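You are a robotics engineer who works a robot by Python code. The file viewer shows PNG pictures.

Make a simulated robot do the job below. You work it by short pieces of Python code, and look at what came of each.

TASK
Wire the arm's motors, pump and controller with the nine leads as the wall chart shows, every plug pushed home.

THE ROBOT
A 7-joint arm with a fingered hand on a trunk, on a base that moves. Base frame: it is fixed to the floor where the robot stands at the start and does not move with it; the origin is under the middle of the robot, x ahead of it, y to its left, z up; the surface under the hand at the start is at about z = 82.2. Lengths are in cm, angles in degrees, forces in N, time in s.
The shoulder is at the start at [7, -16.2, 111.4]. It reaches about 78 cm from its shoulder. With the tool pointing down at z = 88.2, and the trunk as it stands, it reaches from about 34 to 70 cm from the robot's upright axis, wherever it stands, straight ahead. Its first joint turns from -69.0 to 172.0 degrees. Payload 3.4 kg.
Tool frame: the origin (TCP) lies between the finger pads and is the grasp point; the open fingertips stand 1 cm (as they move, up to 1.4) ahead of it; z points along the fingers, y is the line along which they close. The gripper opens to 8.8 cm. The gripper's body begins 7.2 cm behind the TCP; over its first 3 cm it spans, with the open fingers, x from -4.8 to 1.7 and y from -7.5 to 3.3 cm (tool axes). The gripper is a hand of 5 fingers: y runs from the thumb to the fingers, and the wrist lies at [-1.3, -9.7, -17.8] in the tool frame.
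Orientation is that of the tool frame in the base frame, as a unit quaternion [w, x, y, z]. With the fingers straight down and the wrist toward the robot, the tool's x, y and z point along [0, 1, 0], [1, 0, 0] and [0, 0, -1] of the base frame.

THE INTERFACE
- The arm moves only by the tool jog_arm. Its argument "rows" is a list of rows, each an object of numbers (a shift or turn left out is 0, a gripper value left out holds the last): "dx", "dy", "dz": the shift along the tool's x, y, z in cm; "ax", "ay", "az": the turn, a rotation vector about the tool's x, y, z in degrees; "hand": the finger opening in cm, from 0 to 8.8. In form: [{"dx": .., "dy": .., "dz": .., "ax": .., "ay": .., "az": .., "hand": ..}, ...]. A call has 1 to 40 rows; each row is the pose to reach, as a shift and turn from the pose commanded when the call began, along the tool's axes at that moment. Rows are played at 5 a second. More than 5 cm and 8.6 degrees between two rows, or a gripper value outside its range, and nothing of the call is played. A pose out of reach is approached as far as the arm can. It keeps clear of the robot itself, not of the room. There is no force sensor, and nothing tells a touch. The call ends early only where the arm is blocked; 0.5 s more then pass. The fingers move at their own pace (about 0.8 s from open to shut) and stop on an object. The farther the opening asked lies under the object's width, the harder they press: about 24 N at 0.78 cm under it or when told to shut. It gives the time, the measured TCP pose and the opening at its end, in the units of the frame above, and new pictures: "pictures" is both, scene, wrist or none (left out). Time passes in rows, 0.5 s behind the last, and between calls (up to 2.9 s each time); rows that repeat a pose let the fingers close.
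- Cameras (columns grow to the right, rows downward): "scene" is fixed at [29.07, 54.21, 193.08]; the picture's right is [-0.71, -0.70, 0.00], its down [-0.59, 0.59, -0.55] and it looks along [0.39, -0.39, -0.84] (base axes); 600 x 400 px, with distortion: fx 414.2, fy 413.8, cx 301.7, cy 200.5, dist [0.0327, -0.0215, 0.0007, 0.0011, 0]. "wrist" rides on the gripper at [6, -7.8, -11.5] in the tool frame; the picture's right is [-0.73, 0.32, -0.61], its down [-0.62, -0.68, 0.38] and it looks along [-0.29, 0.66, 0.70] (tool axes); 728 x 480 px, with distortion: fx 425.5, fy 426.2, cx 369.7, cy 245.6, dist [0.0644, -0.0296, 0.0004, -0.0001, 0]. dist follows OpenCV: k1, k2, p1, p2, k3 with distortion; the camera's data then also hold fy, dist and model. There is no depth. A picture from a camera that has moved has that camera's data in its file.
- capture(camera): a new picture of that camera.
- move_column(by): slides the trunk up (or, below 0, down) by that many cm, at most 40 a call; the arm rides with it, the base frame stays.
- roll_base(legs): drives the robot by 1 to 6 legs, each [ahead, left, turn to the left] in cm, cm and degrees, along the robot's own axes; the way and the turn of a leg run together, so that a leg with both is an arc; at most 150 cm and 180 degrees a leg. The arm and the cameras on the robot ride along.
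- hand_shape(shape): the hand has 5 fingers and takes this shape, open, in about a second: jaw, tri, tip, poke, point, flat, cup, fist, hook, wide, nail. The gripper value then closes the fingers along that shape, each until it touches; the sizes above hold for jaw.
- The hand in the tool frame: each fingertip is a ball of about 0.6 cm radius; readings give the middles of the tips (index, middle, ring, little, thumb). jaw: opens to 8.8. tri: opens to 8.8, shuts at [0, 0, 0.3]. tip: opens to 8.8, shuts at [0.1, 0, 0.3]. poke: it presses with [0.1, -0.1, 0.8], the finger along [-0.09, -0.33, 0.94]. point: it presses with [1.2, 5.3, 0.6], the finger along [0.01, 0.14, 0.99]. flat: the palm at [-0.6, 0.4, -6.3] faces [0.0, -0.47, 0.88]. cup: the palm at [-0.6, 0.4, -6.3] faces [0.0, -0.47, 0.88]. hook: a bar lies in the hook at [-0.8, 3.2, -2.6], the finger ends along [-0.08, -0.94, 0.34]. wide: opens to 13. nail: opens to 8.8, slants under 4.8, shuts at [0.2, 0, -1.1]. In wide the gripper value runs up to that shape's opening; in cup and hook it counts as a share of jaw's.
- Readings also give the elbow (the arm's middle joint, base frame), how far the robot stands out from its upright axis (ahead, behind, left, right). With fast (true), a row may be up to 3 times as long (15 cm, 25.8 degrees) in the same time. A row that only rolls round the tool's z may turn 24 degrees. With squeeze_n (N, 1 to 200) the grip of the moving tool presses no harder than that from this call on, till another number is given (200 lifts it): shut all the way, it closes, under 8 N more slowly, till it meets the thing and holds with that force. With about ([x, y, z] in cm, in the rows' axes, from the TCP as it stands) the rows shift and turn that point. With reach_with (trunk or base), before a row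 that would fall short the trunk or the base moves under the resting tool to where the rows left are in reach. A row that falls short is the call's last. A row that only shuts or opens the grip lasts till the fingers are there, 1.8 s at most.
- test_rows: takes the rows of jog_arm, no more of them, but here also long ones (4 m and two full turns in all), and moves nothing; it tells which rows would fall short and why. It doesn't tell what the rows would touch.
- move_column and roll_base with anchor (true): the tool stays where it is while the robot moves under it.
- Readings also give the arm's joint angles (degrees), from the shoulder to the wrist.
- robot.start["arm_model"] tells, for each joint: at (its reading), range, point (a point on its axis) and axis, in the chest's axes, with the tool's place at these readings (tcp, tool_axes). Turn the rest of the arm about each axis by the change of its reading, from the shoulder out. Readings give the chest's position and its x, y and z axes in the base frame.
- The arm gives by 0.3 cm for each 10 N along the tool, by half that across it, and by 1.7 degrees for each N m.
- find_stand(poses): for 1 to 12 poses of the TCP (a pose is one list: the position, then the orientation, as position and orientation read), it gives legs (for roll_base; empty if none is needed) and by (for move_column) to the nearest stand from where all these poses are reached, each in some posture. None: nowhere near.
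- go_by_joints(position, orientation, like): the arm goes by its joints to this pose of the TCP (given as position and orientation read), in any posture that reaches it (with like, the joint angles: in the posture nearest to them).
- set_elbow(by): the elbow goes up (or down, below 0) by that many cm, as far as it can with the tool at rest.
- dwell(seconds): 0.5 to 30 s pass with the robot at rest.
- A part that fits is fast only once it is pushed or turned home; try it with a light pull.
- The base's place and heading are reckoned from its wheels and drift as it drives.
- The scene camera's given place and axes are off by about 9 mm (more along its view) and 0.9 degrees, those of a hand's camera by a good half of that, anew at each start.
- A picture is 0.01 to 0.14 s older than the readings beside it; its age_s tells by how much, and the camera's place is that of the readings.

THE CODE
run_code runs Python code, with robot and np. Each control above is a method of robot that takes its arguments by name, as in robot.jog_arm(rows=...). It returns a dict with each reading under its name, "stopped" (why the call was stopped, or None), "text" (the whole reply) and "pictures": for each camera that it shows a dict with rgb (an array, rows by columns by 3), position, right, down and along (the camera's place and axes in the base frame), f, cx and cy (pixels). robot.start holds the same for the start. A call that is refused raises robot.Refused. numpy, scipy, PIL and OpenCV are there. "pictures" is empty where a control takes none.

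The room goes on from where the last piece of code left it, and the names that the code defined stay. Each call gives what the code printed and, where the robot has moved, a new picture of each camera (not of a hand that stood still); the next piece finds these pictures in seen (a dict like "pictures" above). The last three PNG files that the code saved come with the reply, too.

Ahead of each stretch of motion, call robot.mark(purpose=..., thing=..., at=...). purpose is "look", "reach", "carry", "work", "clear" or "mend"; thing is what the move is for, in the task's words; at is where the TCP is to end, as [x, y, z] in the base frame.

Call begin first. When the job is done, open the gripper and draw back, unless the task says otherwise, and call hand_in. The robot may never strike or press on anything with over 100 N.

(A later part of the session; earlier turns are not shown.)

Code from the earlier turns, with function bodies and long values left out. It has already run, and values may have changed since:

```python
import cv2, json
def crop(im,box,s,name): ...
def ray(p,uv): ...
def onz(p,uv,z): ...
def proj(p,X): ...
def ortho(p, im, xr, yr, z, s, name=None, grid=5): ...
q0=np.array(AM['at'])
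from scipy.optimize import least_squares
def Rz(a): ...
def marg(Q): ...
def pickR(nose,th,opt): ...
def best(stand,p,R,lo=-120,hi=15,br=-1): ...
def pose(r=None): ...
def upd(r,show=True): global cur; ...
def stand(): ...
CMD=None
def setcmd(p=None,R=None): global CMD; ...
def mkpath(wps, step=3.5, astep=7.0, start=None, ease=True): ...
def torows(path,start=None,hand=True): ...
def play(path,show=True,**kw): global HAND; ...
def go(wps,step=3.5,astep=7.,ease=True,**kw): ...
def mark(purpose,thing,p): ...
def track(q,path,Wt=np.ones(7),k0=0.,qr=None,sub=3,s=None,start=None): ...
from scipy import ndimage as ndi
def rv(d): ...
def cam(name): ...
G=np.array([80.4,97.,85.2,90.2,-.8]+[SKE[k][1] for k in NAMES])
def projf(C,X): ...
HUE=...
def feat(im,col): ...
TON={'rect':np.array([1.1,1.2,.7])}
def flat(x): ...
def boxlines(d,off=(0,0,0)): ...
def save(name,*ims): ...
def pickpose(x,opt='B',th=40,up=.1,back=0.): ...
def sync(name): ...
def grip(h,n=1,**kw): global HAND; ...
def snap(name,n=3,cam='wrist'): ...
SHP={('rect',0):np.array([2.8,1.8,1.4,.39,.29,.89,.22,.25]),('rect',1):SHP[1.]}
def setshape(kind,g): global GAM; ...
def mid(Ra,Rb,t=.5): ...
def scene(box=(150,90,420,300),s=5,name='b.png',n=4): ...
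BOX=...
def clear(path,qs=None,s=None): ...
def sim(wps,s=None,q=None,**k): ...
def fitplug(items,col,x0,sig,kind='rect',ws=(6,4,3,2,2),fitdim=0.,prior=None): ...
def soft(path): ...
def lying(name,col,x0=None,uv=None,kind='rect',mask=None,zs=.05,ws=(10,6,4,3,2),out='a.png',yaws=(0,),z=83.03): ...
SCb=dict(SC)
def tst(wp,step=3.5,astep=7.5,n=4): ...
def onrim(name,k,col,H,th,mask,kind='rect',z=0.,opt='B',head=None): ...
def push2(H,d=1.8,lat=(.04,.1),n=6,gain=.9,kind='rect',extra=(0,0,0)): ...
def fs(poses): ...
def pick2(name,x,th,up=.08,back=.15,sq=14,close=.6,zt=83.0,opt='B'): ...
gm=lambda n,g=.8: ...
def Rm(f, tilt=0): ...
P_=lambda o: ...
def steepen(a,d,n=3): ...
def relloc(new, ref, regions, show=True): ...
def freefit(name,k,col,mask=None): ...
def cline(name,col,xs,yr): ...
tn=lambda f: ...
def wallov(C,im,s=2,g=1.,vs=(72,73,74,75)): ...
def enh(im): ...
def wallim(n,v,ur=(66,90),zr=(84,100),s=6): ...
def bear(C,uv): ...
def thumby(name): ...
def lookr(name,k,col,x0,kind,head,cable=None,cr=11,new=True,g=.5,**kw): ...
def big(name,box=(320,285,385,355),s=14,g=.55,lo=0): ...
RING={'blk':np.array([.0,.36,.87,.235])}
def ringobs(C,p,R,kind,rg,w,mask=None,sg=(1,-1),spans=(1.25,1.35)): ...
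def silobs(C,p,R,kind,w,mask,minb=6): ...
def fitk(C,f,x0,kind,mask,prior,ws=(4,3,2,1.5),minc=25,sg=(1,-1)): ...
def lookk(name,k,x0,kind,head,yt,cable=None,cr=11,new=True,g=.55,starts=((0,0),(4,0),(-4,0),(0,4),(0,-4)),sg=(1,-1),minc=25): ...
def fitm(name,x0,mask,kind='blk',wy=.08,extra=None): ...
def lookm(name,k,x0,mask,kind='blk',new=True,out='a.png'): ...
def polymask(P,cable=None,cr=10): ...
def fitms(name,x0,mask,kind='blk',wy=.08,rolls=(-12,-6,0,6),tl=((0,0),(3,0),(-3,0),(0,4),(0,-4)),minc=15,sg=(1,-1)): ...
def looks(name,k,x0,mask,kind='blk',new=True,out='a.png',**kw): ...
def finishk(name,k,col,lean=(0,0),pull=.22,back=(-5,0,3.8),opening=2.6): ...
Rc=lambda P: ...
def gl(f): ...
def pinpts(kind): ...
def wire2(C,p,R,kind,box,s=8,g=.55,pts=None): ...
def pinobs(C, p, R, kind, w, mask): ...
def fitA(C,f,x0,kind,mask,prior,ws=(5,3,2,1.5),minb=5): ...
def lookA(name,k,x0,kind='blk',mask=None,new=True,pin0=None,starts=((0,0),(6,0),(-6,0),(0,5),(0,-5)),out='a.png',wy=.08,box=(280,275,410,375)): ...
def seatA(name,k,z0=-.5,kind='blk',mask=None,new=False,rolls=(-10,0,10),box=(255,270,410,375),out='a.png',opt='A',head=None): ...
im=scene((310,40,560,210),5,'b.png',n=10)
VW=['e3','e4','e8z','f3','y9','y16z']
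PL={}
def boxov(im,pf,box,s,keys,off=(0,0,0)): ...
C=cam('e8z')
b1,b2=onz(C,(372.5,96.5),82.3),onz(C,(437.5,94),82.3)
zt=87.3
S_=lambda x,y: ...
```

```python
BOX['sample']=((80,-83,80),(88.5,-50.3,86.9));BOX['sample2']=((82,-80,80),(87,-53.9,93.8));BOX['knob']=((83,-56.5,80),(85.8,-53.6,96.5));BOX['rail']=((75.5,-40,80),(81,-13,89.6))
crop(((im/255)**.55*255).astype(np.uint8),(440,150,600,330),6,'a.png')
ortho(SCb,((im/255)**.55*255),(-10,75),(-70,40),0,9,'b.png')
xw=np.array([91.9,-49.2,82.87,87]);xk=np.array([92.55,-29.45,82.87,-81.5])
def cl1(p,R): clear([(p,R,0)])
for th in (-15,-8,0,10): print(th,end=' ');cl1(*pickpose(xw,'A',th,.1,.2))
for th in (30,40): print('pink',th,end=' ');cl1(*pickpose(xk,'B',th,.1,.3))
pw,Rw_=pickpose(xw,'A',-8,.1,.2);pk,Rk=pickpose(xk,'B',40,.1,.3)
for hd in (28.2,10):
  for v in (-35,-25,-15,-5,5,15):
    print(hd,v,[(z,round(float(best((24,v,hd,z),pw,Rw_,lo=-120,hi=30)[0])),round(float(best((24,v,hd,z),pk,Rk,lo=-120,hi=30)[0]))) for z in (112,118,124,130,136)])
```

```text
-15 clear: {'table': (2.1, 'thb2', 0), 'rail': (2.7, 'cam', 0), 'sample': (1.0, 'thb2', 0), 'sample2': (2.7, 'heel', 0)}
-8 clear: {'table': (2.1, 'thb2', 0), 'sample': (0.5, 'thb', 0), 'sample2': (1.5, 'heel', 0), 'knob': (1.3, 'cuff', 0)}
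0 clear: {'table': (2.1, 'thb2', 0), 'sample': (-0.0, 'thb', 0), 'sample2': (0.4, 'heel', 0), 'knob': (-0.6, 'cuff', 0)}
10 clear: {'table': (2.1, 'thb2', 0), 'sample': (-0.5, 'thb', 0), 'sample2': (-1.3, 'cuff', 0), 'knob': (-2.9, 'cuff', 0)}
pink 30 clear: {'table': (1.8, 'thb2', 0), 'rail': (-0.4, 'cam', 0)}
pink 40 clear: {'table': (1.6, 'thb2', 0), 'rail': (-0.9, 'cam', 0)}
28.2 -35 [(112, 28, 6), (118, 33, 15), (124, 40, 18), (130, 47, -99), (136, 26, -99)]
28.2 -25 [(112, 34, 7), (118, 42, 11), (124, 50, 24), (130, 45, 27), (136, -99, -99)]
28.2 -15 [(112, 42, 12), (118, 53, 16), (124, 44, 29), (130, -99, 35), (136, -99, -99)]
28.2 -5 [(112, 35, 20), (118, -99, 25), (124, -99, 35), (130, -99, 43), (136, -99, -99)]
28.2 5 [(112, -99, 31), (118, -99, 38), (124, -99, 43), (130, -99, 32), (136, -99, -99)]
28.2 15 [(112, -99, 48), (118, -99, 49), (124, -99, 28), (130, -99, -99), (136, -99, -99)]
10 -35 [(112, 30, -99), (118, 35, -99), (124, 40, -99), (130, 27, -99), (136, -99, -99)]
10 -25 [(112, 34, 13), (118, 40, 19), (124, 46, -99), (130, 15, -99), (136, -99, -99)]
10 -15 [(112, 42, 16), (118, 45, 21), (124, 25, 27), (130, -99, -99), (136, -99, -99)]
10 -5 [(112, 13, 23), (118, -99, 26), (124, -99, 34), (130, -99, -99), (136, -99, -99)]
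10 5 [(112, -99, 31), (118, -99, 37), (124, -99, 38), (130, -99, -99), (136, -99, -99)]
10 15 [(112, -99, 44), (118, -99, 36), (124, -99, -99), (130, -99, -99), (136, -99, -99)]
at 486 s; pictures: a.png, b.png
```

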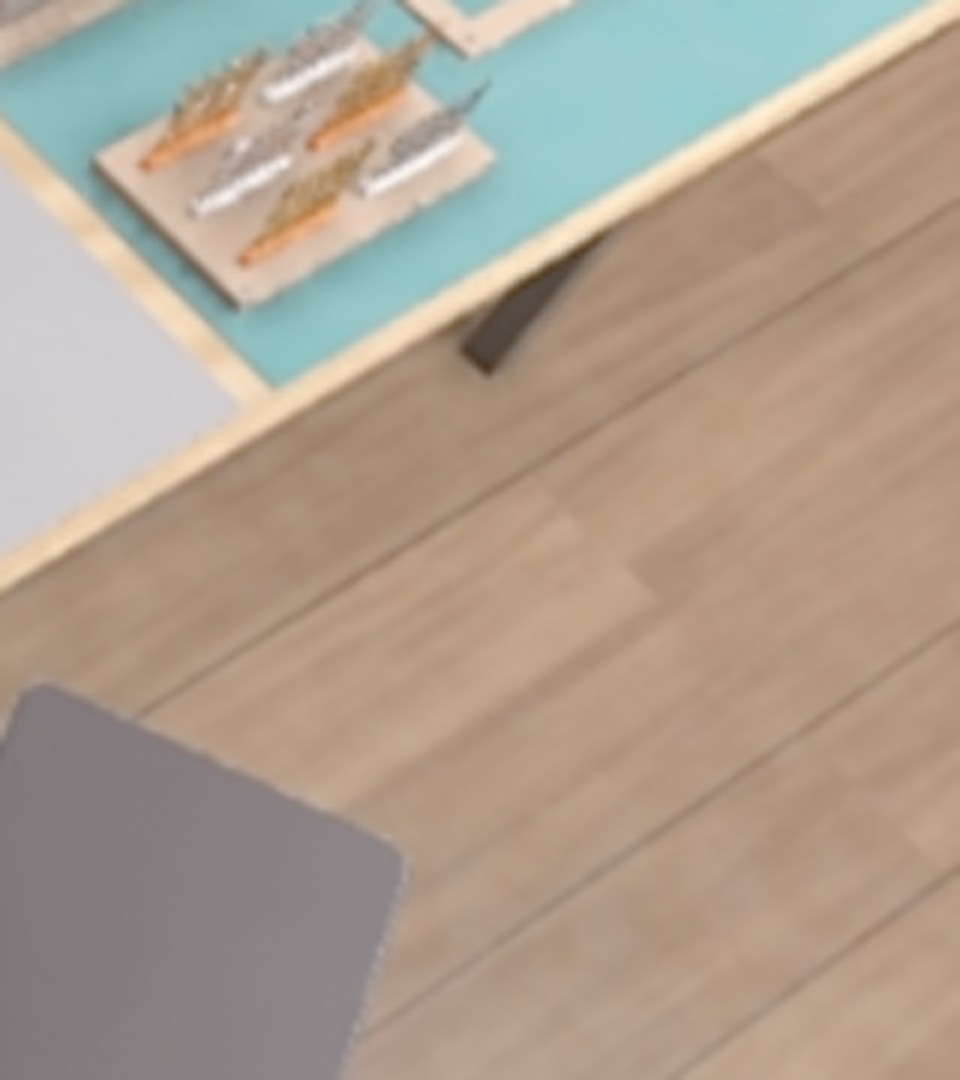

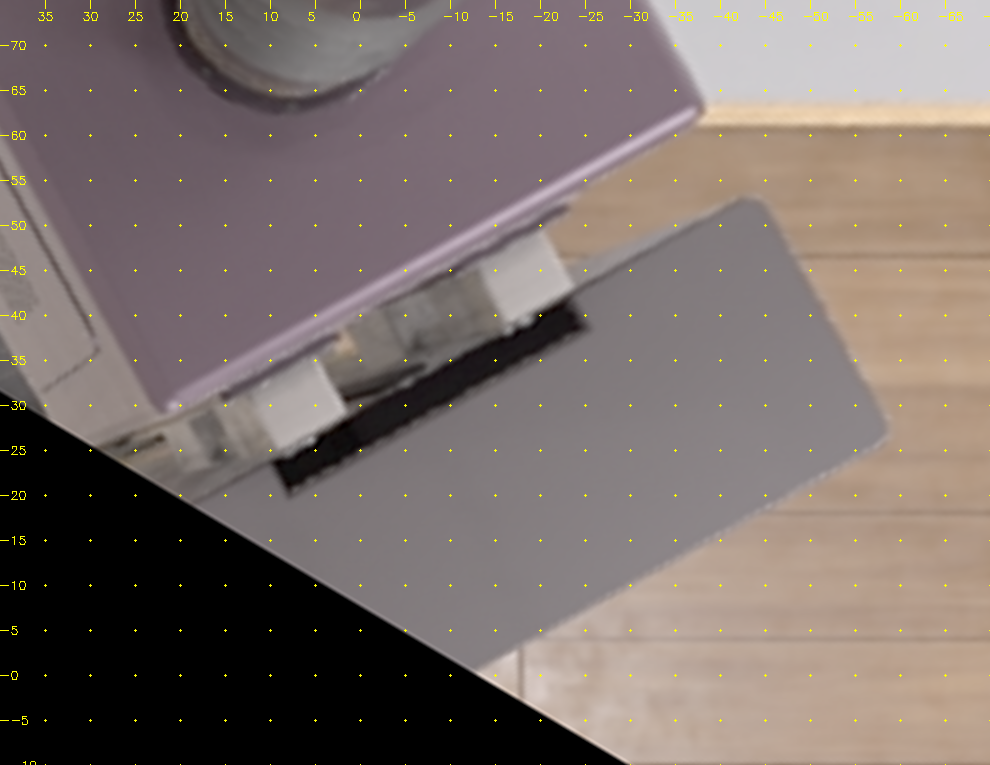

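```python
print(onz(SCb,(521.3,212),0),onz(SCb,(517,208),0))
del BOX['rail'];BOX['railb']=((75.5,-40,80),(81,-13,83.8));BOX['pinsL']=((76.5,-15.8,80),(80,-14,89.7));BOX['pinsR']=((76.5,-39.3,80),(80,-37.3,89.7))
sync('l8z');pa,Ra=CMD
pw,Rw_=pickpose(xw,'A',-15,.1,-.1);cl1(pw,Rw_)
sW=(25,-17,28.2,123.);s0=stand();dW=np.array([sW[0]-s0[0],sW[1]-s0[1],sW[3]-s0[3]])
ptr=np.array([80,-44,101.])-dW;print('travel',ptr)
wp=[(pa+[-4,0,4],mid(Ra,Rw_,.1)),(np.array([78,36,112.]),mid(Ra,Rw_,.55)),(ptr,Rw_)]
o=sim(wp);print([a[0].round().tolist() for a in o[::3]]);qt=o[-1][0]
path=mkpath([(pw+[-3,1,9],Rw_),(pw+[0,0,3.5],Rw_),(pw,Rw_)],start=(ptr+dW,Rw_));o=track(qt,path,k0=.05,qr=q0,s=sW);print([(a[0].round().tolist(),round(marg(a[0])),round(a[1],1)) for a in o[::2]]);clear(path,o,sW);qw=o[-1][0]
```

```text
[ 55.1  -98.38  -0.  ] [ 58.07 -98.35   0.  ]
clear: {'table': (2.1, 'thb2', 0), 'sample': (1.2, 'thb', 0), 'sample2': (2.9, 'heel', 0)}
travel [ 81.56  17.77 115.79]
sim: 15 rows worst 0.07 0.02 min margin 0.0 max step 55.0 end [ 86. 101. -96. 118.  47. -68.  54.] -97
clear: {}
[[25.0, 43.0, -51.0, 91.0, -14.0, -38.0, 13.0], [24.0, 48.0, -51.0, 112.0, -9.0, -63.0, 21.0], [71.0, 69.0, -104.0, 133.0, 4.0, -81.0, 61.0], [84.0, 87.0, -107.0, 138.0, 21.0, -78.0, 65.0], [86.0, 99.0, -99.0, 129.0, 38.0, -72.0, 59.0]]
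[([84.0, 99.0, -97.0, 112.0, 46.0, -64.0, 54.0], 17, np.float64(0.0)), ([80.0, 92.0, -100.0, 98.0, 47.0, -54.0, 52.0], 27, np.float64(0.0)), ([74.0, 83.0, -103.0, 80.0, 49.0, -41.0, 52.0], 40, np.float64(0.0)), ([66.0, 74.0, -103.0, 65.0, 51.0, -31.0, 53.0], 44, np.float64(0.0))]
clear: {'table': (2.1, 'thb2', 7), 'sample': (1.2, 'thb', 7), 'sample2': (2.9, 'heel', 7)}
at 486 s; pictures: none, as the robot has not moved
```

```python
ptr=np.array([85,-44,99.])-dW;print('travel',ptr)
for wp in ([(pa+[-2,0,5],mid(Ra,Rw_,.08)),(np.array([87,40,109.]),mid(Ra,Rw_,.35)),(np.array([87,28,112.]),mid(Ra,Rw_,.7)),(ptr,Rw_)],):
    o=sim(wp);print([a[0].round().astype(int).tolist() for a in o[::2]]);qt=o[-1][0]
print(robot.test_rows(rows=torows(mkpath(wp),hand=False))['text'].split('\n')[0])
path=mkpath([(pw+[-2,1,9],Rw_),(pw+[0,0,3.5],Rw_),(pw,Rw_)],start=(ptr+dW,Rw_));o=track(qt,path,k0=.05,qr=q0,s=sW);print([(a[0].round().astype(int).tolist(),round(marg(a[0]))) for a in o[::2]]);qw=o[-1][0]
# high pose: plug nose up, fingers level
Rup=lambda hd,el=0:rv([0,0,hd])@rv([0,-el,0])@np.array([[0,0,1],[0,-1,0],[1,0,0.]])
for z in (135,145):
  for P in ((90,-40,150),(62,-25,150)):
    print(z,P,[(hd,round(float(best((25,-17,28.2,z),np.array(P,float),Rup(hd),lo=-120,hi=30)[0]))) for hd in (90,70,50,30,10)])
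```

```text
travel [ 86.56  17.77 113.79]
sim: 15 rows worst 0.0 0.0 min margin 15.6 max step 7.0 end [ 39.  94. -55. 105.  48. -60.  55.] -103
clear: {}
[[26, 44, -52, 91, -12, -38, 12], [29, 47, -53, 102, -6, -51, 15], [30, 57, -50, 112, 1, -60, 23], [29, 68, -48, 117, 10, -64, 34], [30, 77, -48, 117, 19, -65, 45], [32, 85, -49, 114, 29, -64, 52], [35, 90, -52, 110, 39, -62, 55], [39, 94, -55, 105, 48, -60, 55]]
every row is in reach
[([40, 91, -57, 99, 48, -56, 52], 25), ([40, 83, -62, 82, 48, -47, 46], 34), ([40, 74, -65, 66, 47, -38, 43], 43)]
135 (90, -40, 150) [(90, 18), (70, 36), (50, 34), (30, 18), (10, 4)]
135 (62, -25, 150) [(90, 2), (70, -99), (50, -99), (30, -99), (10, -99)]
145 (90, -40, 150) [(90, 20), (70, 44), (50, 35), (30, 24), (10, 14)]
145 (62, -25, 150) [(90, -99), (70, -99), (50, -99), (30, -99), (10, -99)]
at 486 s; pictures: scene, wrist
```

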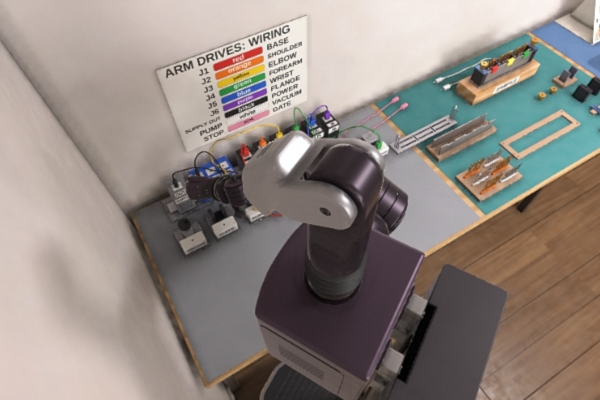

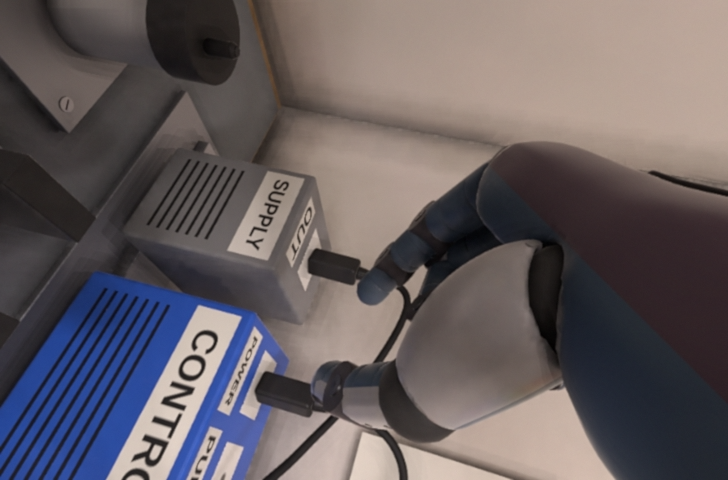

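```python
s0=stand();print(G)
for nm,uv in (('col front',(446,264)),('col right',(507,293)),('chest FR',(425,256)),('chest BR',(370,395)),('chest BL',(256,318))):
    print(nm,[(z,(Rz(-s0[2])@(onz(SCb,uv,z)+[1,-1,0]-[s0[0],s0[1],0]))[:2].round(0).tolist()) for z in (100,120,130,140,150)])
print('front edge',[(onz(SCb,uv,82.3)).round(1).tolist() for uv in ((207,386),(262,357),(440,248),(487,219),(598,152))])
save('a.png',cv2.resize(robot.start['pictures']['scene']['rgb'],None,fx=2,fy=2,interpolation=cv2.INTER_CUBIC))
```

```text
[80.48 96.28 85.66 91.25 -0.89 58.48 48.48 37.47 28.48 19.48 10.49  1.49 -7.5  55.49 48.48 44.48 40.48 32.48 26.48 20.48 14.48  8.49  2.49]
col front [(100, [-10.0, -35.0]), (120, [-9.0, -24.0]), (130, [-8.0, -18.0]), (140, [-7.0, -12.0]), (150, [-6.0, -7.0])]
col right [(100, [-25.0, -35.0]), (120, [-20.0, -24.0]), (130, [-18.0, -18.0]), (140, [-15.0, -12.0]), (150, [-13.0, -7.0])]
chest FR [(100, [-5.0, -34.0]), (120, [-5.0, -23.0]), (130, [-4.0, -18.0]), (140, [-4.0, -12.0]), (150, [-4.0, -6.0])]
chest BR [(100, [-7.0, 0.0]), (120, [-6.0, 4.0]), (130, [-6.0, 6.0]), (140, [-5.0, 8.0]), (150, [-5.0, 10.0])]
chest BL [(100, [22.0, -1.0]), (120, [16.0, 3.0]), (130, [14.0, 5.0]), (140, [11.0, 7.0]), (150, [9.0, 9.0])]
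front edge [[42.2, 72.4, 82.3], [41.2, 57.6, 82.3], [41.3, -1.5, 82.3], [41.4, -20.1, 82.3], [41.5, -70.1, 82.3]]
at 486 s; pictures: a.png
```

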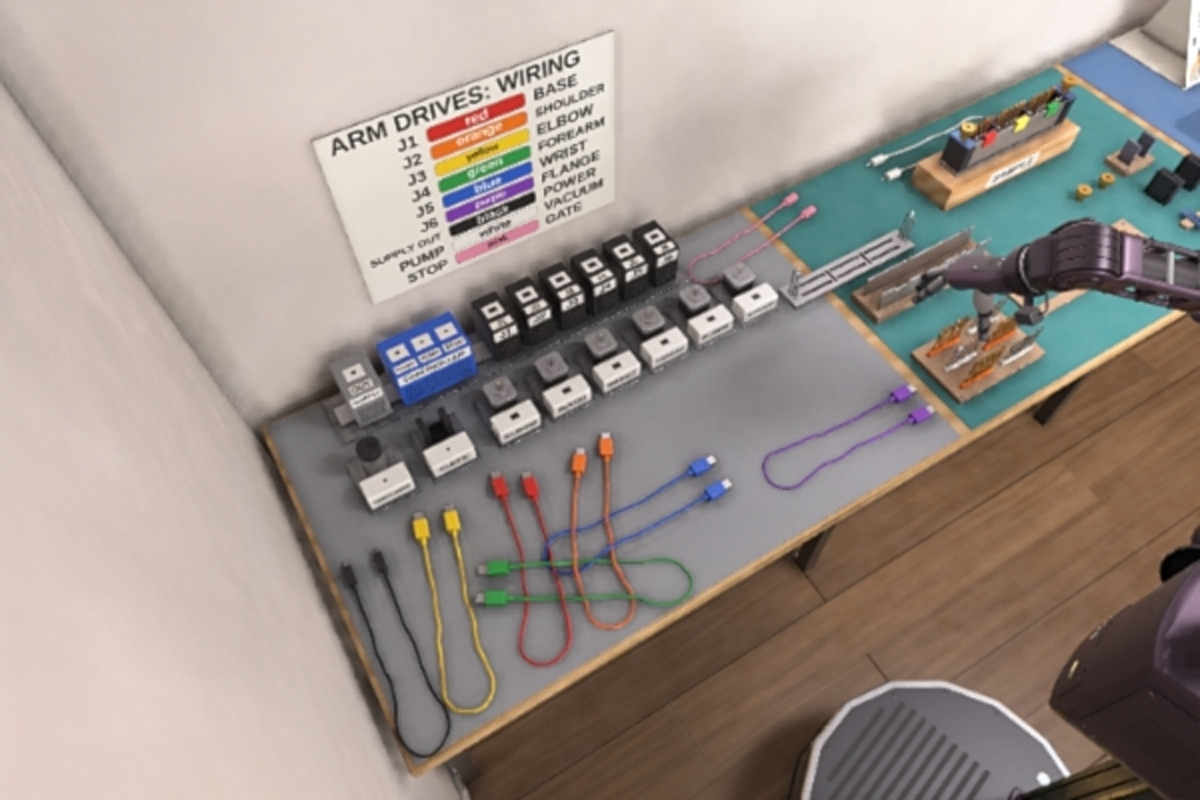

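```python
sync('l8z');pa,Ra=CMD
wp=[(pa+[-2,0,5],mid(Ra,Rw_,.08),2.5),(np.array([87,40,109.]),mid(Ra,Rw_,.35),2.4),(np.array([87,28,112.5]),mid(Ra,Rw_,.7),2.3),(ptr+[-1,0,1.5],Rw_,2.3)]
mark('reach','white lead plug',pw)
go(wp,4,7.5)
def drive(u,v,hd=None):
    s=stand();d=Rz(-s[2])@np.array([u-s[0],v-s[1],0]);t=0. if hd is None else hd-s[2];p,R=CMD;p1,R1=pose()
    r=upd(robot.roll_base(legs=[[float(d[0]),float(d[1]),float(t)]]));s2=stand();M=Rz(s2[2]-s[2]);c=np.array([s[0],s[1],0]);c2=np.array([s2[0],s2[1],0])
    setcmd(M@(p-c)+c2,M@R);print('  stand',np.round(s2,2),'err',pose()[0]-CMD[0]);return r
def column(by):
    p,R=CMD;z=stand()[3];r=upd(robot.move_column(by=float(by)));setcmd(p+[0,0,stand()[3]-z],R);print('  stand',np.round(stand(),2),'err',pose()[0]-CMD[0])
CURST=3
r=drive(25,-17);print(r['text'][:200])
snap('m0',n=3)
```

```text
t 489.4 p [ 85.16  17.7  115.3 ] w 2.39 q [5.6, 104.2, -29.1, 110.1, 50.9, -54.2, 65.3] stop None
  err [-0.4  -0.06  0.01] [ 0.13 -0.08 -0.24]
t 493.5 p [ 82.61 -44.65 115.24] w 2.39 q [5.6, 104.1, -29.1, 110.1, 50.8, -54.2, 65.2] stop None
  stand [ 24.52 -17.1   27.5  137.77] err [-0.59 -0.01 -0.05]
clock: 493.5
position: [69.02, -63.67, 115.24]
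orientation: [0.077, 0.803, 0.581, -0.105]
gripper_width: 2.39
shape: tip
fingertips: [[0.0, 1.84, 0.29], [-0.77, -0.38, -3.99], [-2.02, -0.46, -4.72], [
at 494 s; pictures: scene, wrist
```

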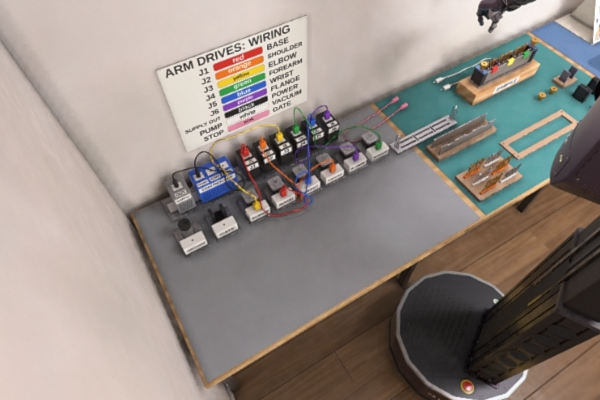

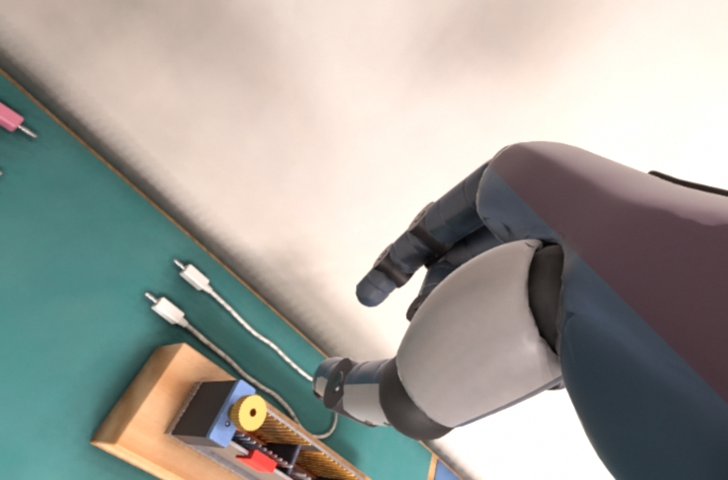

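```python
imfull=scene((160,95,400,260),5,'b.png',n=12)
C=cam('m0')
xa=lying('m0','white',x0=[87],uv=(168,311),kind='pin',z=82.87,zs=.05,yaws=(0,),out=None,ws=(6,4,3,2))
xb=lying('m0','white',x0=[87],uv=(195,278),kind='pin',z=82.87,zs=.05,yaws=(0,),out=None,ws=(6,4,3,2))
print(PL['wh1'],PL['wh2']);print('wood corners',onz(C,(91,441),86.8),onz(C,(181,343),86.8),'knob',onz(C,(252,412),96.3),'pink tip',onz(C,(36,136),82.87),PL['pk2'][:3]+Rz(PL['pk2'][3])[:,0]*2.8)
save('a.png',wire2(C,*flat(xa),'pin',(135,250,235,340),s=10,g=1))
```

```text
m0 white [ 91.91 -49.94  82.86  87.19] (135, 0.202) [0.01 0.02 0.02 0.38] [(87, (135, 0.202))]
m0 white [ 96.3  -50.05  82.86  87.2 ] (137, 0.192) [0.01 0.02 0.02 0.42] [(87, (137, 0.192))]
[ 91.88 -49.23  82.81  86.78] [ 96.25 -49.4   82.85  86.72]
wood corners [ 79.57 -49.44  86.8 ] [ 88.74 -51.07  86.8 ] knob [ 84.28 -54.77  96.3 ] pink tip [ 97.56 -32.08  82.87] [ 97.35 -31.57  82.83]
at 494 s; pictures: b.png, a.png
```

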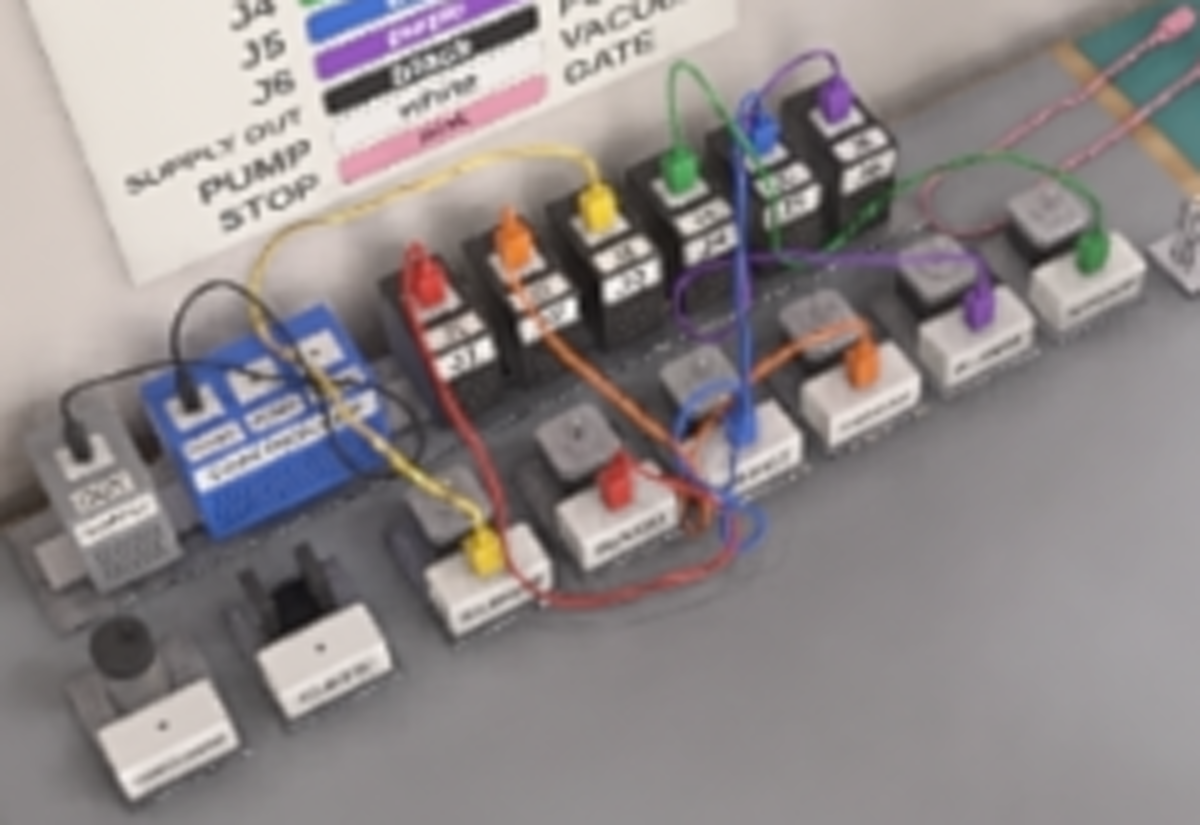

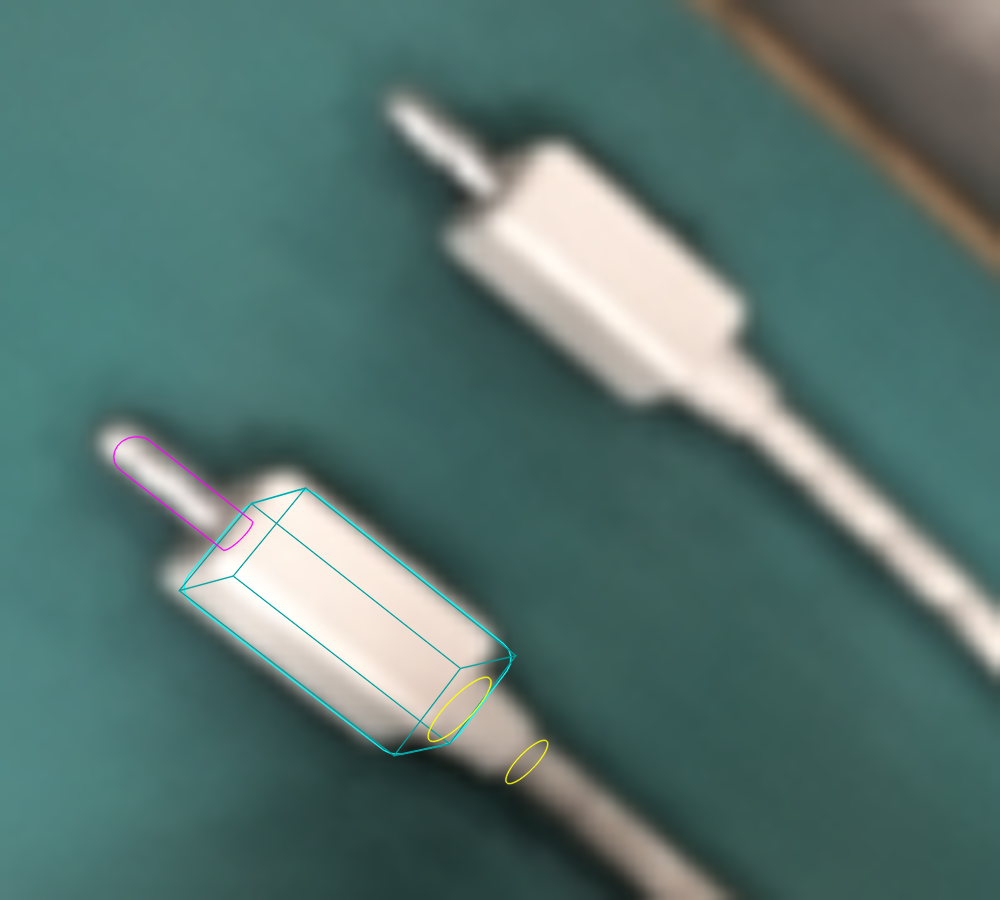

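```python
for k in ('sample','sample2','knob','railb','pinsL','pinsR','comb','tray'): BOX[k]=tuple(tuple(np.array(b)+[0,-.45,0]) for b in BOX[k])
xw=np.array([91.9,-49.7,82.87,87.2]);pw,Rw_=pickpose(xw,'A',-15,.1,-.1)
column(-14.7)
wp=[(pw+[-2.5,2,10],Rw_),(pw+[0,.6,3.5],Rw_)]
tst(wp+[(pw,Rw_)])
play(soft(mkpath(wp,3.2,7)));snap('m1',n=6)
save('a.png',big('m1',(240,270,400,400),s=6,g=1))
```

```text
t 495.9 p [ 82.71 -44.55 100.72] w 2.39 q [5.8, 104.0, -29.3, 110.0, 50.6, -54.1, 65.2] stop None
  stand [ 24.36 -17.08  27.5  123.2 ] err [-0.49  0.08  0.  ]
sim: 7 rows worst 0.0 0.0 min margin 23.8 max step 9.0 end [ 27.  64. -41.  57.  42. -39.  30.] -89
clear: {'table': (2.1, 'thb2', 6), 'sample': (1.2, 'thb2', 6), 'sample2': (2.9, 'heel', 6)}
every row is in reach
  best margins [17, 28, 38, 45]
   [  7.  95. -26. 102.  50. -56.  55.] -107
   [ 25.  70. -35.  68.  43. -48.  32.] -88
t 498.0 p [ 91.46 -48.88  86.6 ] w 2.39 q [17.9, 65.2, -23.3, 67.4, 38.3, -49.3, 28.4] stop None
  err [-0.45  0.05 -0.13] [ 0.11  0.12 -0.15]
at 498 s; pictures: scene, wrist, a.png
```

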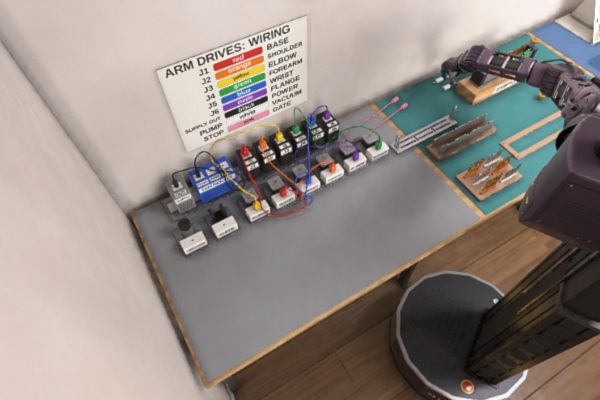

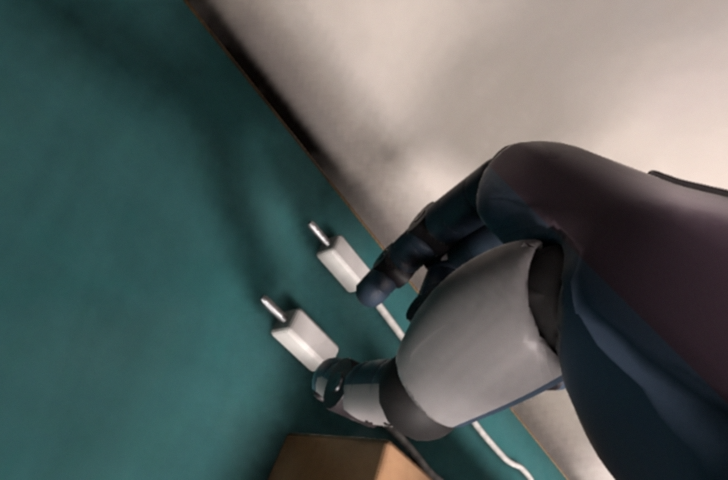

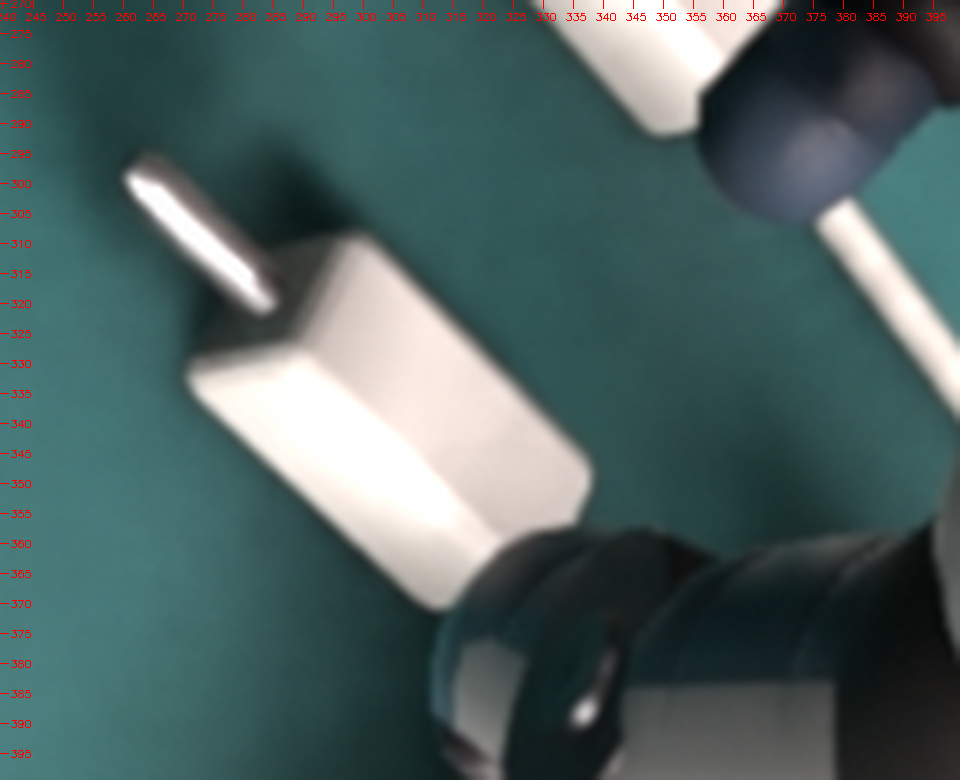

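```python
def lyingA(name,x0,kind,mask,z=82.87,zs=.06,ws=(9,6,4,2.5,1.5),box=None,g=.8,minb=5):
    setshape(kind,0);C=cam(name);x,qq,E,sd=fitA(C,flat,x0,kind,mask,lambda x:[(x[2]-z)/zs*.5],ws=ws,minb=minb);uv=projf(C,x[None,:3])[0].round().astype(int)
    print(name,'lying',x,qq,sd);save('a.png',wire2(C,*flat(x),kind,box or (uv[0]-65,uv[1]-55,uv[0]+65,uv[1]+55),s=7,g=g,pts=E));return x
mk=polymask([(308,400),(310,372),(322,357),(338,354),(400,354),(400,400)])|polymask([(268,332),(274,314),(283,322),(290,308),(297,306),(290,322),(276,328)])
C=cam('m1');x0=np.r_[onz(C,(303,340),82.87),87.2]
xw=lyingA('m1',x0,'pin',mk)
```

```text
m1 lying [ 91.88 -49.82  82.69  86.51] (93, 40, 0.4) [0.03 0.03 0.05 0.23]
at 498 s; pictures: a.png
```

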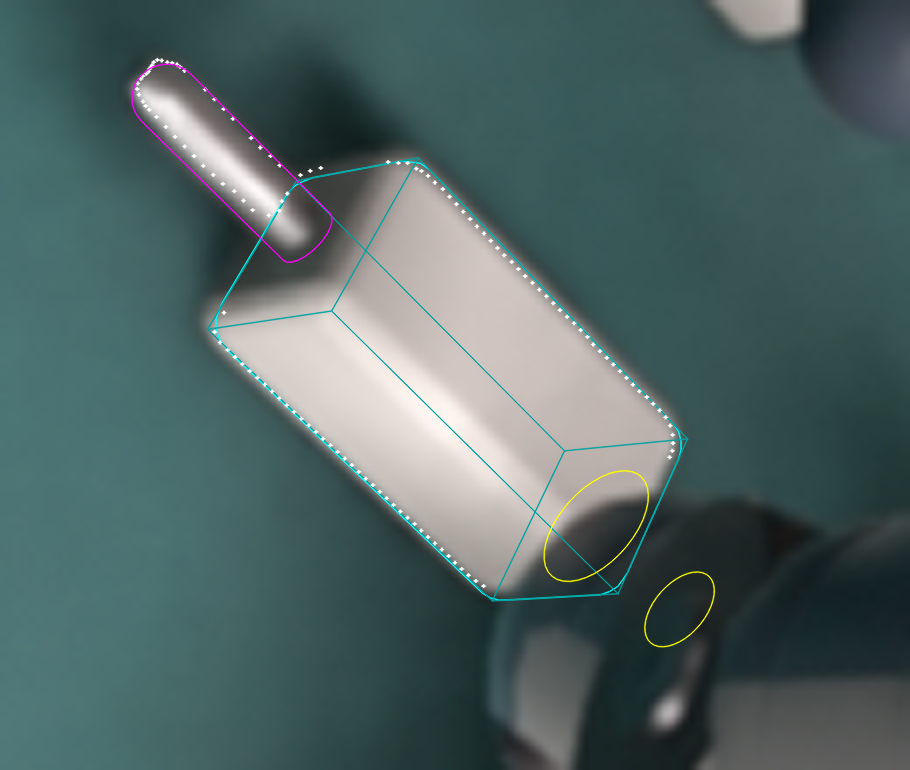

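```python
def pickat(name,x,opt,th,up=.1,back=.2,zt=82.83,sq=14,close=.4,side=0.):
    sync(name);C=cam(name);d=x[:3]-C['position'];x=x.copy();x[:3]+=d*(zt-x[2])/d[2];p,R=pickpose(x,opt,th,up,back)
    path=soft(mkpath([(p+[0,0,1.8]+side*R[:,1],R),(p+[0,0,.6],R),(p,R)],1.6,6));t=robot.test_rows(rows=torows(path,hand=False))['text'].split('\n')[0]
    if not t.startswith('every'): print(t);return
    play(path);grip(close,squeeze_n=sq);print('  plug',x,'shift',pose()[0]-CMD[0]);return x
xw2=pickat('m1',xw,'A',-15,up=.12,back=0.)
snap('m1g',n=4);save('a.png',big('m1g',(270,260,420,390),s=6,g=.8))
```

```text
t 499.3 p [ 91.83 -49.63  83.36] w 2.39 q [19.8, 60.6, -24.4, 58.7, 36.3, -43.8, 25.6] stop None
  err [0.03 0.02 0.15] [-0.19 -0.31  0.02]
t 500.9 p [ 91.8  -49.66  83.37] w 0.72 q [19.8, 60.6, -24.4, 58.7, 36.3, -43.8, 25.6] stop None
  tips [0.04, 0.99, 0.43] [0.07, -1.05, 0.2]
  plug [ 91.8  -49.72  82.83  86.51] shift [-0.01 -0.02  0.16]
at 501 s; pictures: scene, wrist, a.png
```

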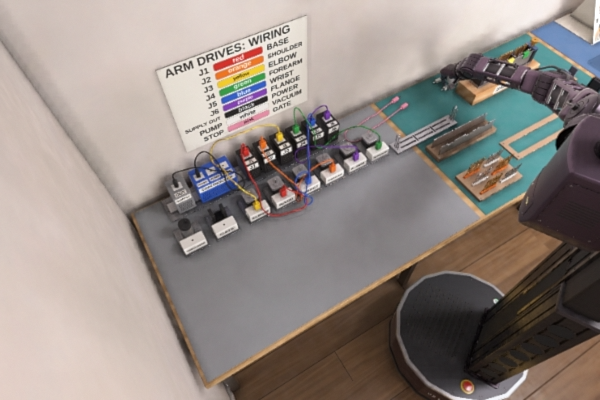

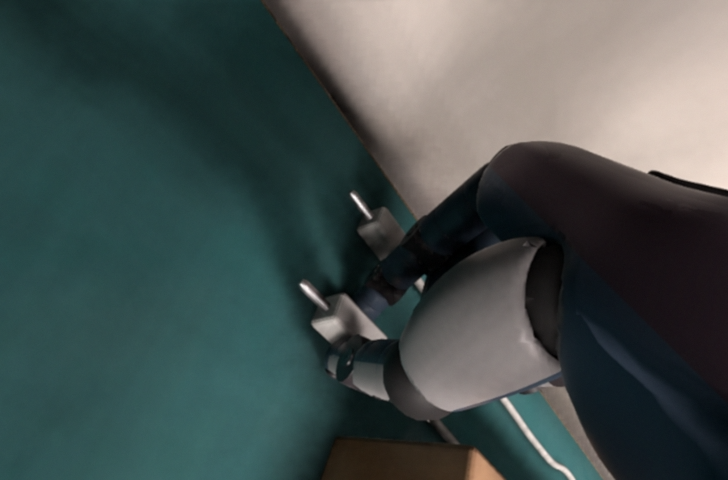

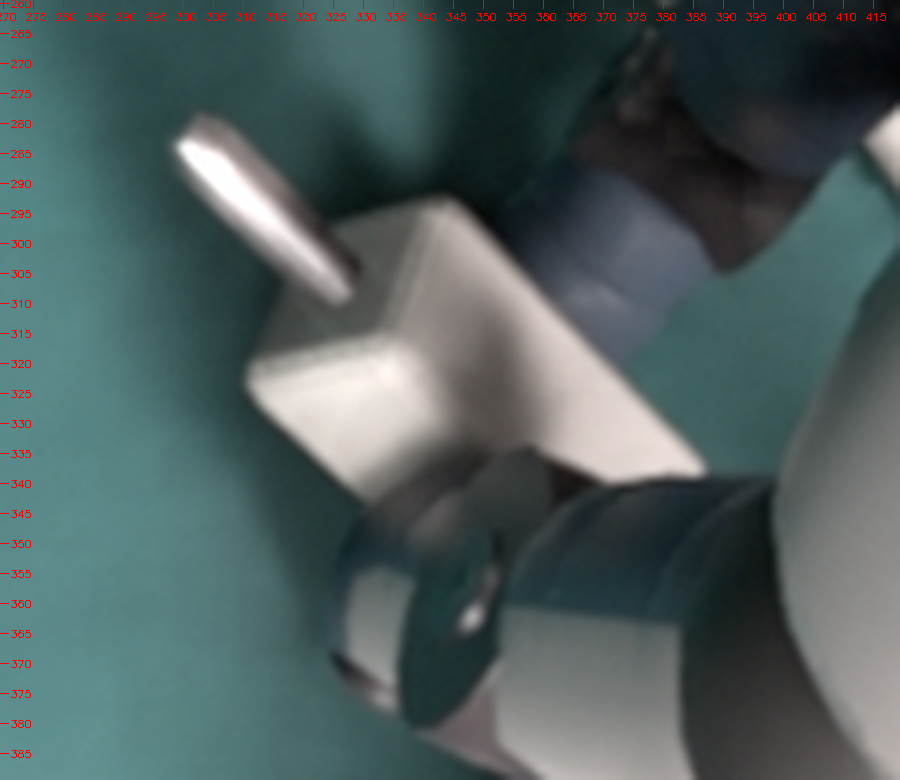

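```python
Rpd=lambda hd=0,el=0:rv([0,0,hd])@rv([0,-el,0])@np.array([[0,0,1],[1,0,0],[0,1,0.]])
pa,Ra=CMD
for hd,el in ((0,-10),(0,-25),(15,-20),(-15,-20)):
    Rt=Rpd(hd,el);wp=[(pa+[.3,1.5,4],Ra),(np.array([93.5,-41,98.]),mid(Ra,Rt,.25)),(np.array([93,-38,116.]),mid(Ra,Rt,.65)),(np.array([92,-38,134.]),Rt)]
    print(hd,el);o=sim(wp)
```

```text
0 -10
sim: 18 rows worst 0.0 0.0 min margin 28.8 max step 9.0 end [ 51.  97. -46. 112. -28. -49. 112.] -90
clear: {'sample': (1.9, 'thb2', 0)}
0 -25
sim: 18 rows worst 0.0 0.0 min margin 27.8 max step 6.0 end [ 56.  96. -40. 112.   7. -45.  82.] -82
clear: {'sample': (1.9, 'thb2', 0)}
15 -20
sim: 18 rows worst 0.0 0.0 min margin 31.3 max step 10.0 end [ 70. 100. -58. 105. -13. -19. 105.] -84
clear: {'sample': (1.9, 'thb2', 0)}
-15 -20
sim: 18 rows worst 0.0 0.0 min margin 12.5 max step 7.0 end [ 54.  86. -36. 115.  -6. -67.  77.] -76
clear: {'sample': (1.9, 'thb2', 0)}
at 501 s; pictures: none, as the robot has not moved
```

```python
Rt=Rpd(10,-18);wp=[(pa+[.3,1.5,4],Ra),(np.array([93.5,-41,98.]),mid(Ra,Rt,.25)),(np.array([93,-38,116.]),mid(Ra,Rt,.65)),(np.array([92,-38,134.]),Rt)]
mark('carry','white lead',np.array([60,38,83.2]))
go(wp,3.2,7)
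snap('m2',n=2);scene((370,0,560,170),5,'b.png',n=2)
```

```text
t 505.2 p [ 91.79 -38.13 134.29] w 0.94 q [-10.3, 75.8, 39.9, 108.9, 14.2, -28.8, 57.8] stop None
  err [-0.21 -0.13  0.29] [-0.1  -0.06 -0.09]
at 506 s; pictures: scene, wrist, b.png
```

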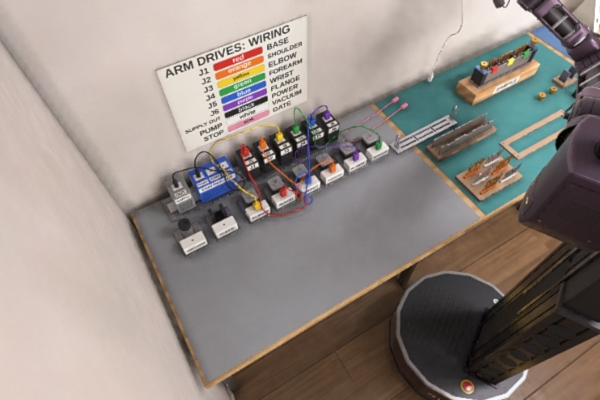

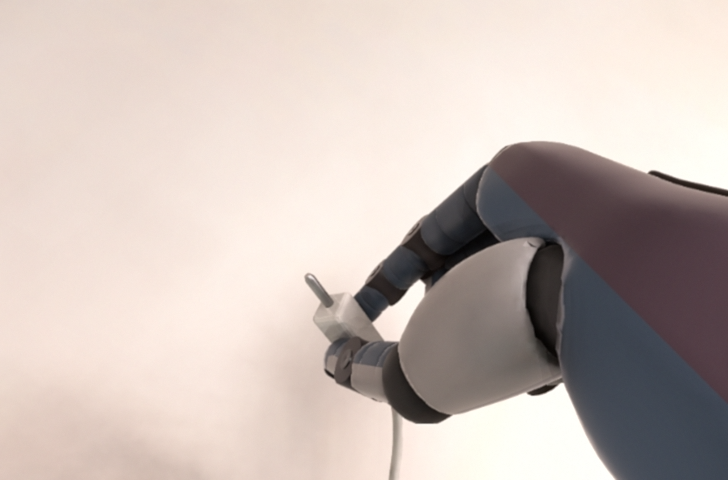

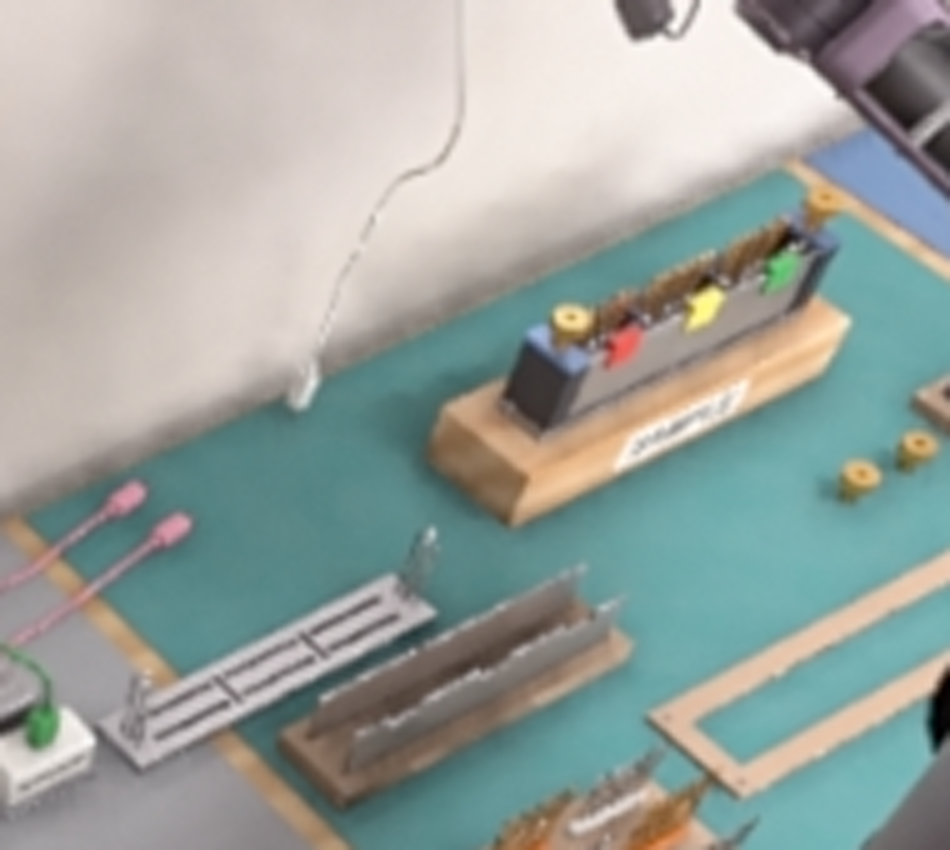

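```python
C=cam('m2')
for uv in ((364,2),(100,2),(620,2)):
    d=np.array(ray(C,uv)).ravel() if True else 0;t=(101.5-C['position'][0])/d[0];print(uv,(C['position']+t*d).round(0),np.degrees(np.arcsin(d[2]/np.linalg.norm(d))).round())
sL=(26.3,41,27.5,140.2);s0=stand();dL=np.array([sL[0]-s0[0],sL[1]-s0[1],sL[3]-s0[3]]);pa,Ra=CMD
p1=np.array([84,-38,134.]);o=sim([(p1,Ra)]);q1=o[-1][0]
def layplan(hd,u,end,nose):
    Re=pickR(nose,-15,'A');Rb=Rpd(hd,-25)
    return [(np.array([78,2,148.]),mid(Ra,Rb,.6)),(np.array([u+1,-13,136.]),Rb),(np.array([u,-1,122.]),mid(Rb,Re,.3)),(np.array([u-1,16,104.]),mid(Rb,Re,.7)),(np.array([end[0],end[1]-4,88.]),Re),(np.array([end[0],end[1],83.3]),Re)]
for hd,u,end,nose in ((10,68,(64,34),95),(25,68,(64,34),105),(0,70,(66,34),95)):
    path=mkpath(layplan(hd,u,end,nose),start=(p1+dL,Ra));o=track(q1,path,k0=.05,qr=q0,s=sL);print(hd,len(path),'min margin',round(min(marg(a[0]) for a in o)),'err',round(max(a[1] for a in o),1));print('  ',[a[0].round().astype(int).tolist() for a in o[::4]]);clear(path,o,sL)
    print('  best',[round(float(best(sL,a,b,lo=-130,hi=10)[0])) for a,b,_ in path[::3]],'regrip',best(sL,*pickpose(np.array([end[0],end[1],82.87,nose]),'A',38),lo=-130)[:2])
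```

```text
(364, 2) [102. -28. 157.] 47.0
(100, 2) [102. -18. 144.] 24.0
(620, 2) [102. -46. 178.] 61.0
sim: 3 rows worst 0.0 0.0 min margin 17.8 max step 7.0 end [-10.  62.  53. 126.  30. -42.  36.] -42
clear: {}
10 36 min margin 0 err 0.0
   [[-11, 59, 59, 125, 40, -42, 27], [-7, 51, 78, 117, 70, -53, -7], [3, 50, 94, 102, 81, -76, -29], [-18, 49, 114, 77, 98, -81, -53], [-16, 31, 106, 95, 92, -81, -53], [-10, 8, 94, 120, 73, -80, -51], [-10, -12, 76, 130, 48, -71, -52], [-16, -23, 53, 126, 21, -53, -45], [-19, -23, 34, 112, -9, -43, -20]]
clear: {'table': (2.1, 'thb2', 35)}
  best [19, 25, 33, 28, 21, 23, 27, 20, 14, 16, 24, 28] regrip (np.float64(40.085138022025035), array([-25.91,  29.42,  -8.35,  80.32, 110.61, -10.77, -38.32]))
25 36 min margin 0 err 0.0
   [[-12, 59, 60, 124, 42, -41, 25], [-7, 52, 79, 112, 80, -54, -14], [1, 54, 95, 91, 91, -81, -35], [-45, 53, 108, 55, 133, -81, -69], [-45, 36, 93, 79, 129, -70, -71], [-36, 16, 81, 110, 98, -61, -58], [-30, 1, 62, 125, 62, -58, -47], [-27, -11, 44, 124, 30, -52, -41], [-22, -18, 32, 113, 2, -44, -31]]
clear: {'table': (2.1, 'thb2', 35)}
  best [20, 28, 34, 21, 6, 10, 21, 25, 19, 18, 24, 32] regrip (np.float64(43.18696530707108), array([-22.81,  31.51,  -8.37,  76.32, 113.28, -21.  , -45.4 ]))
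0 36 min margin 0 err 0.0
   [[-10, 59, 59, 126, 38, -43, 27], [-6, 50, 76, 120, 62, -54, -2], [2, 48, 92, 108, 73, -71, -24], [-2, 48, 110, 86, 81, -81, -49], [-4, 30, 105, 103, 77, -81, -50], [-3, 6, 92, 123, 62, -79, -50], [-5, -12, 74, 130, 40, -69, -52], [-11, -23, 54, 124, 17, -54, -45], [-14, -23, 36, 110, -9, -44, -23]]
clear: {'table': (2.1, 'thb2', 35)}
  best [18, 22, 28, 33, 28, 29, 29, 18, 14, 18, 26, 28] regrip (np.float64(43.621590890680196), array([-22.38,  31.89, -11.32,  77.8 , 114.65, -10.22, -39.25]))
at 506 s; pictures: none, as the robot has not moved
```

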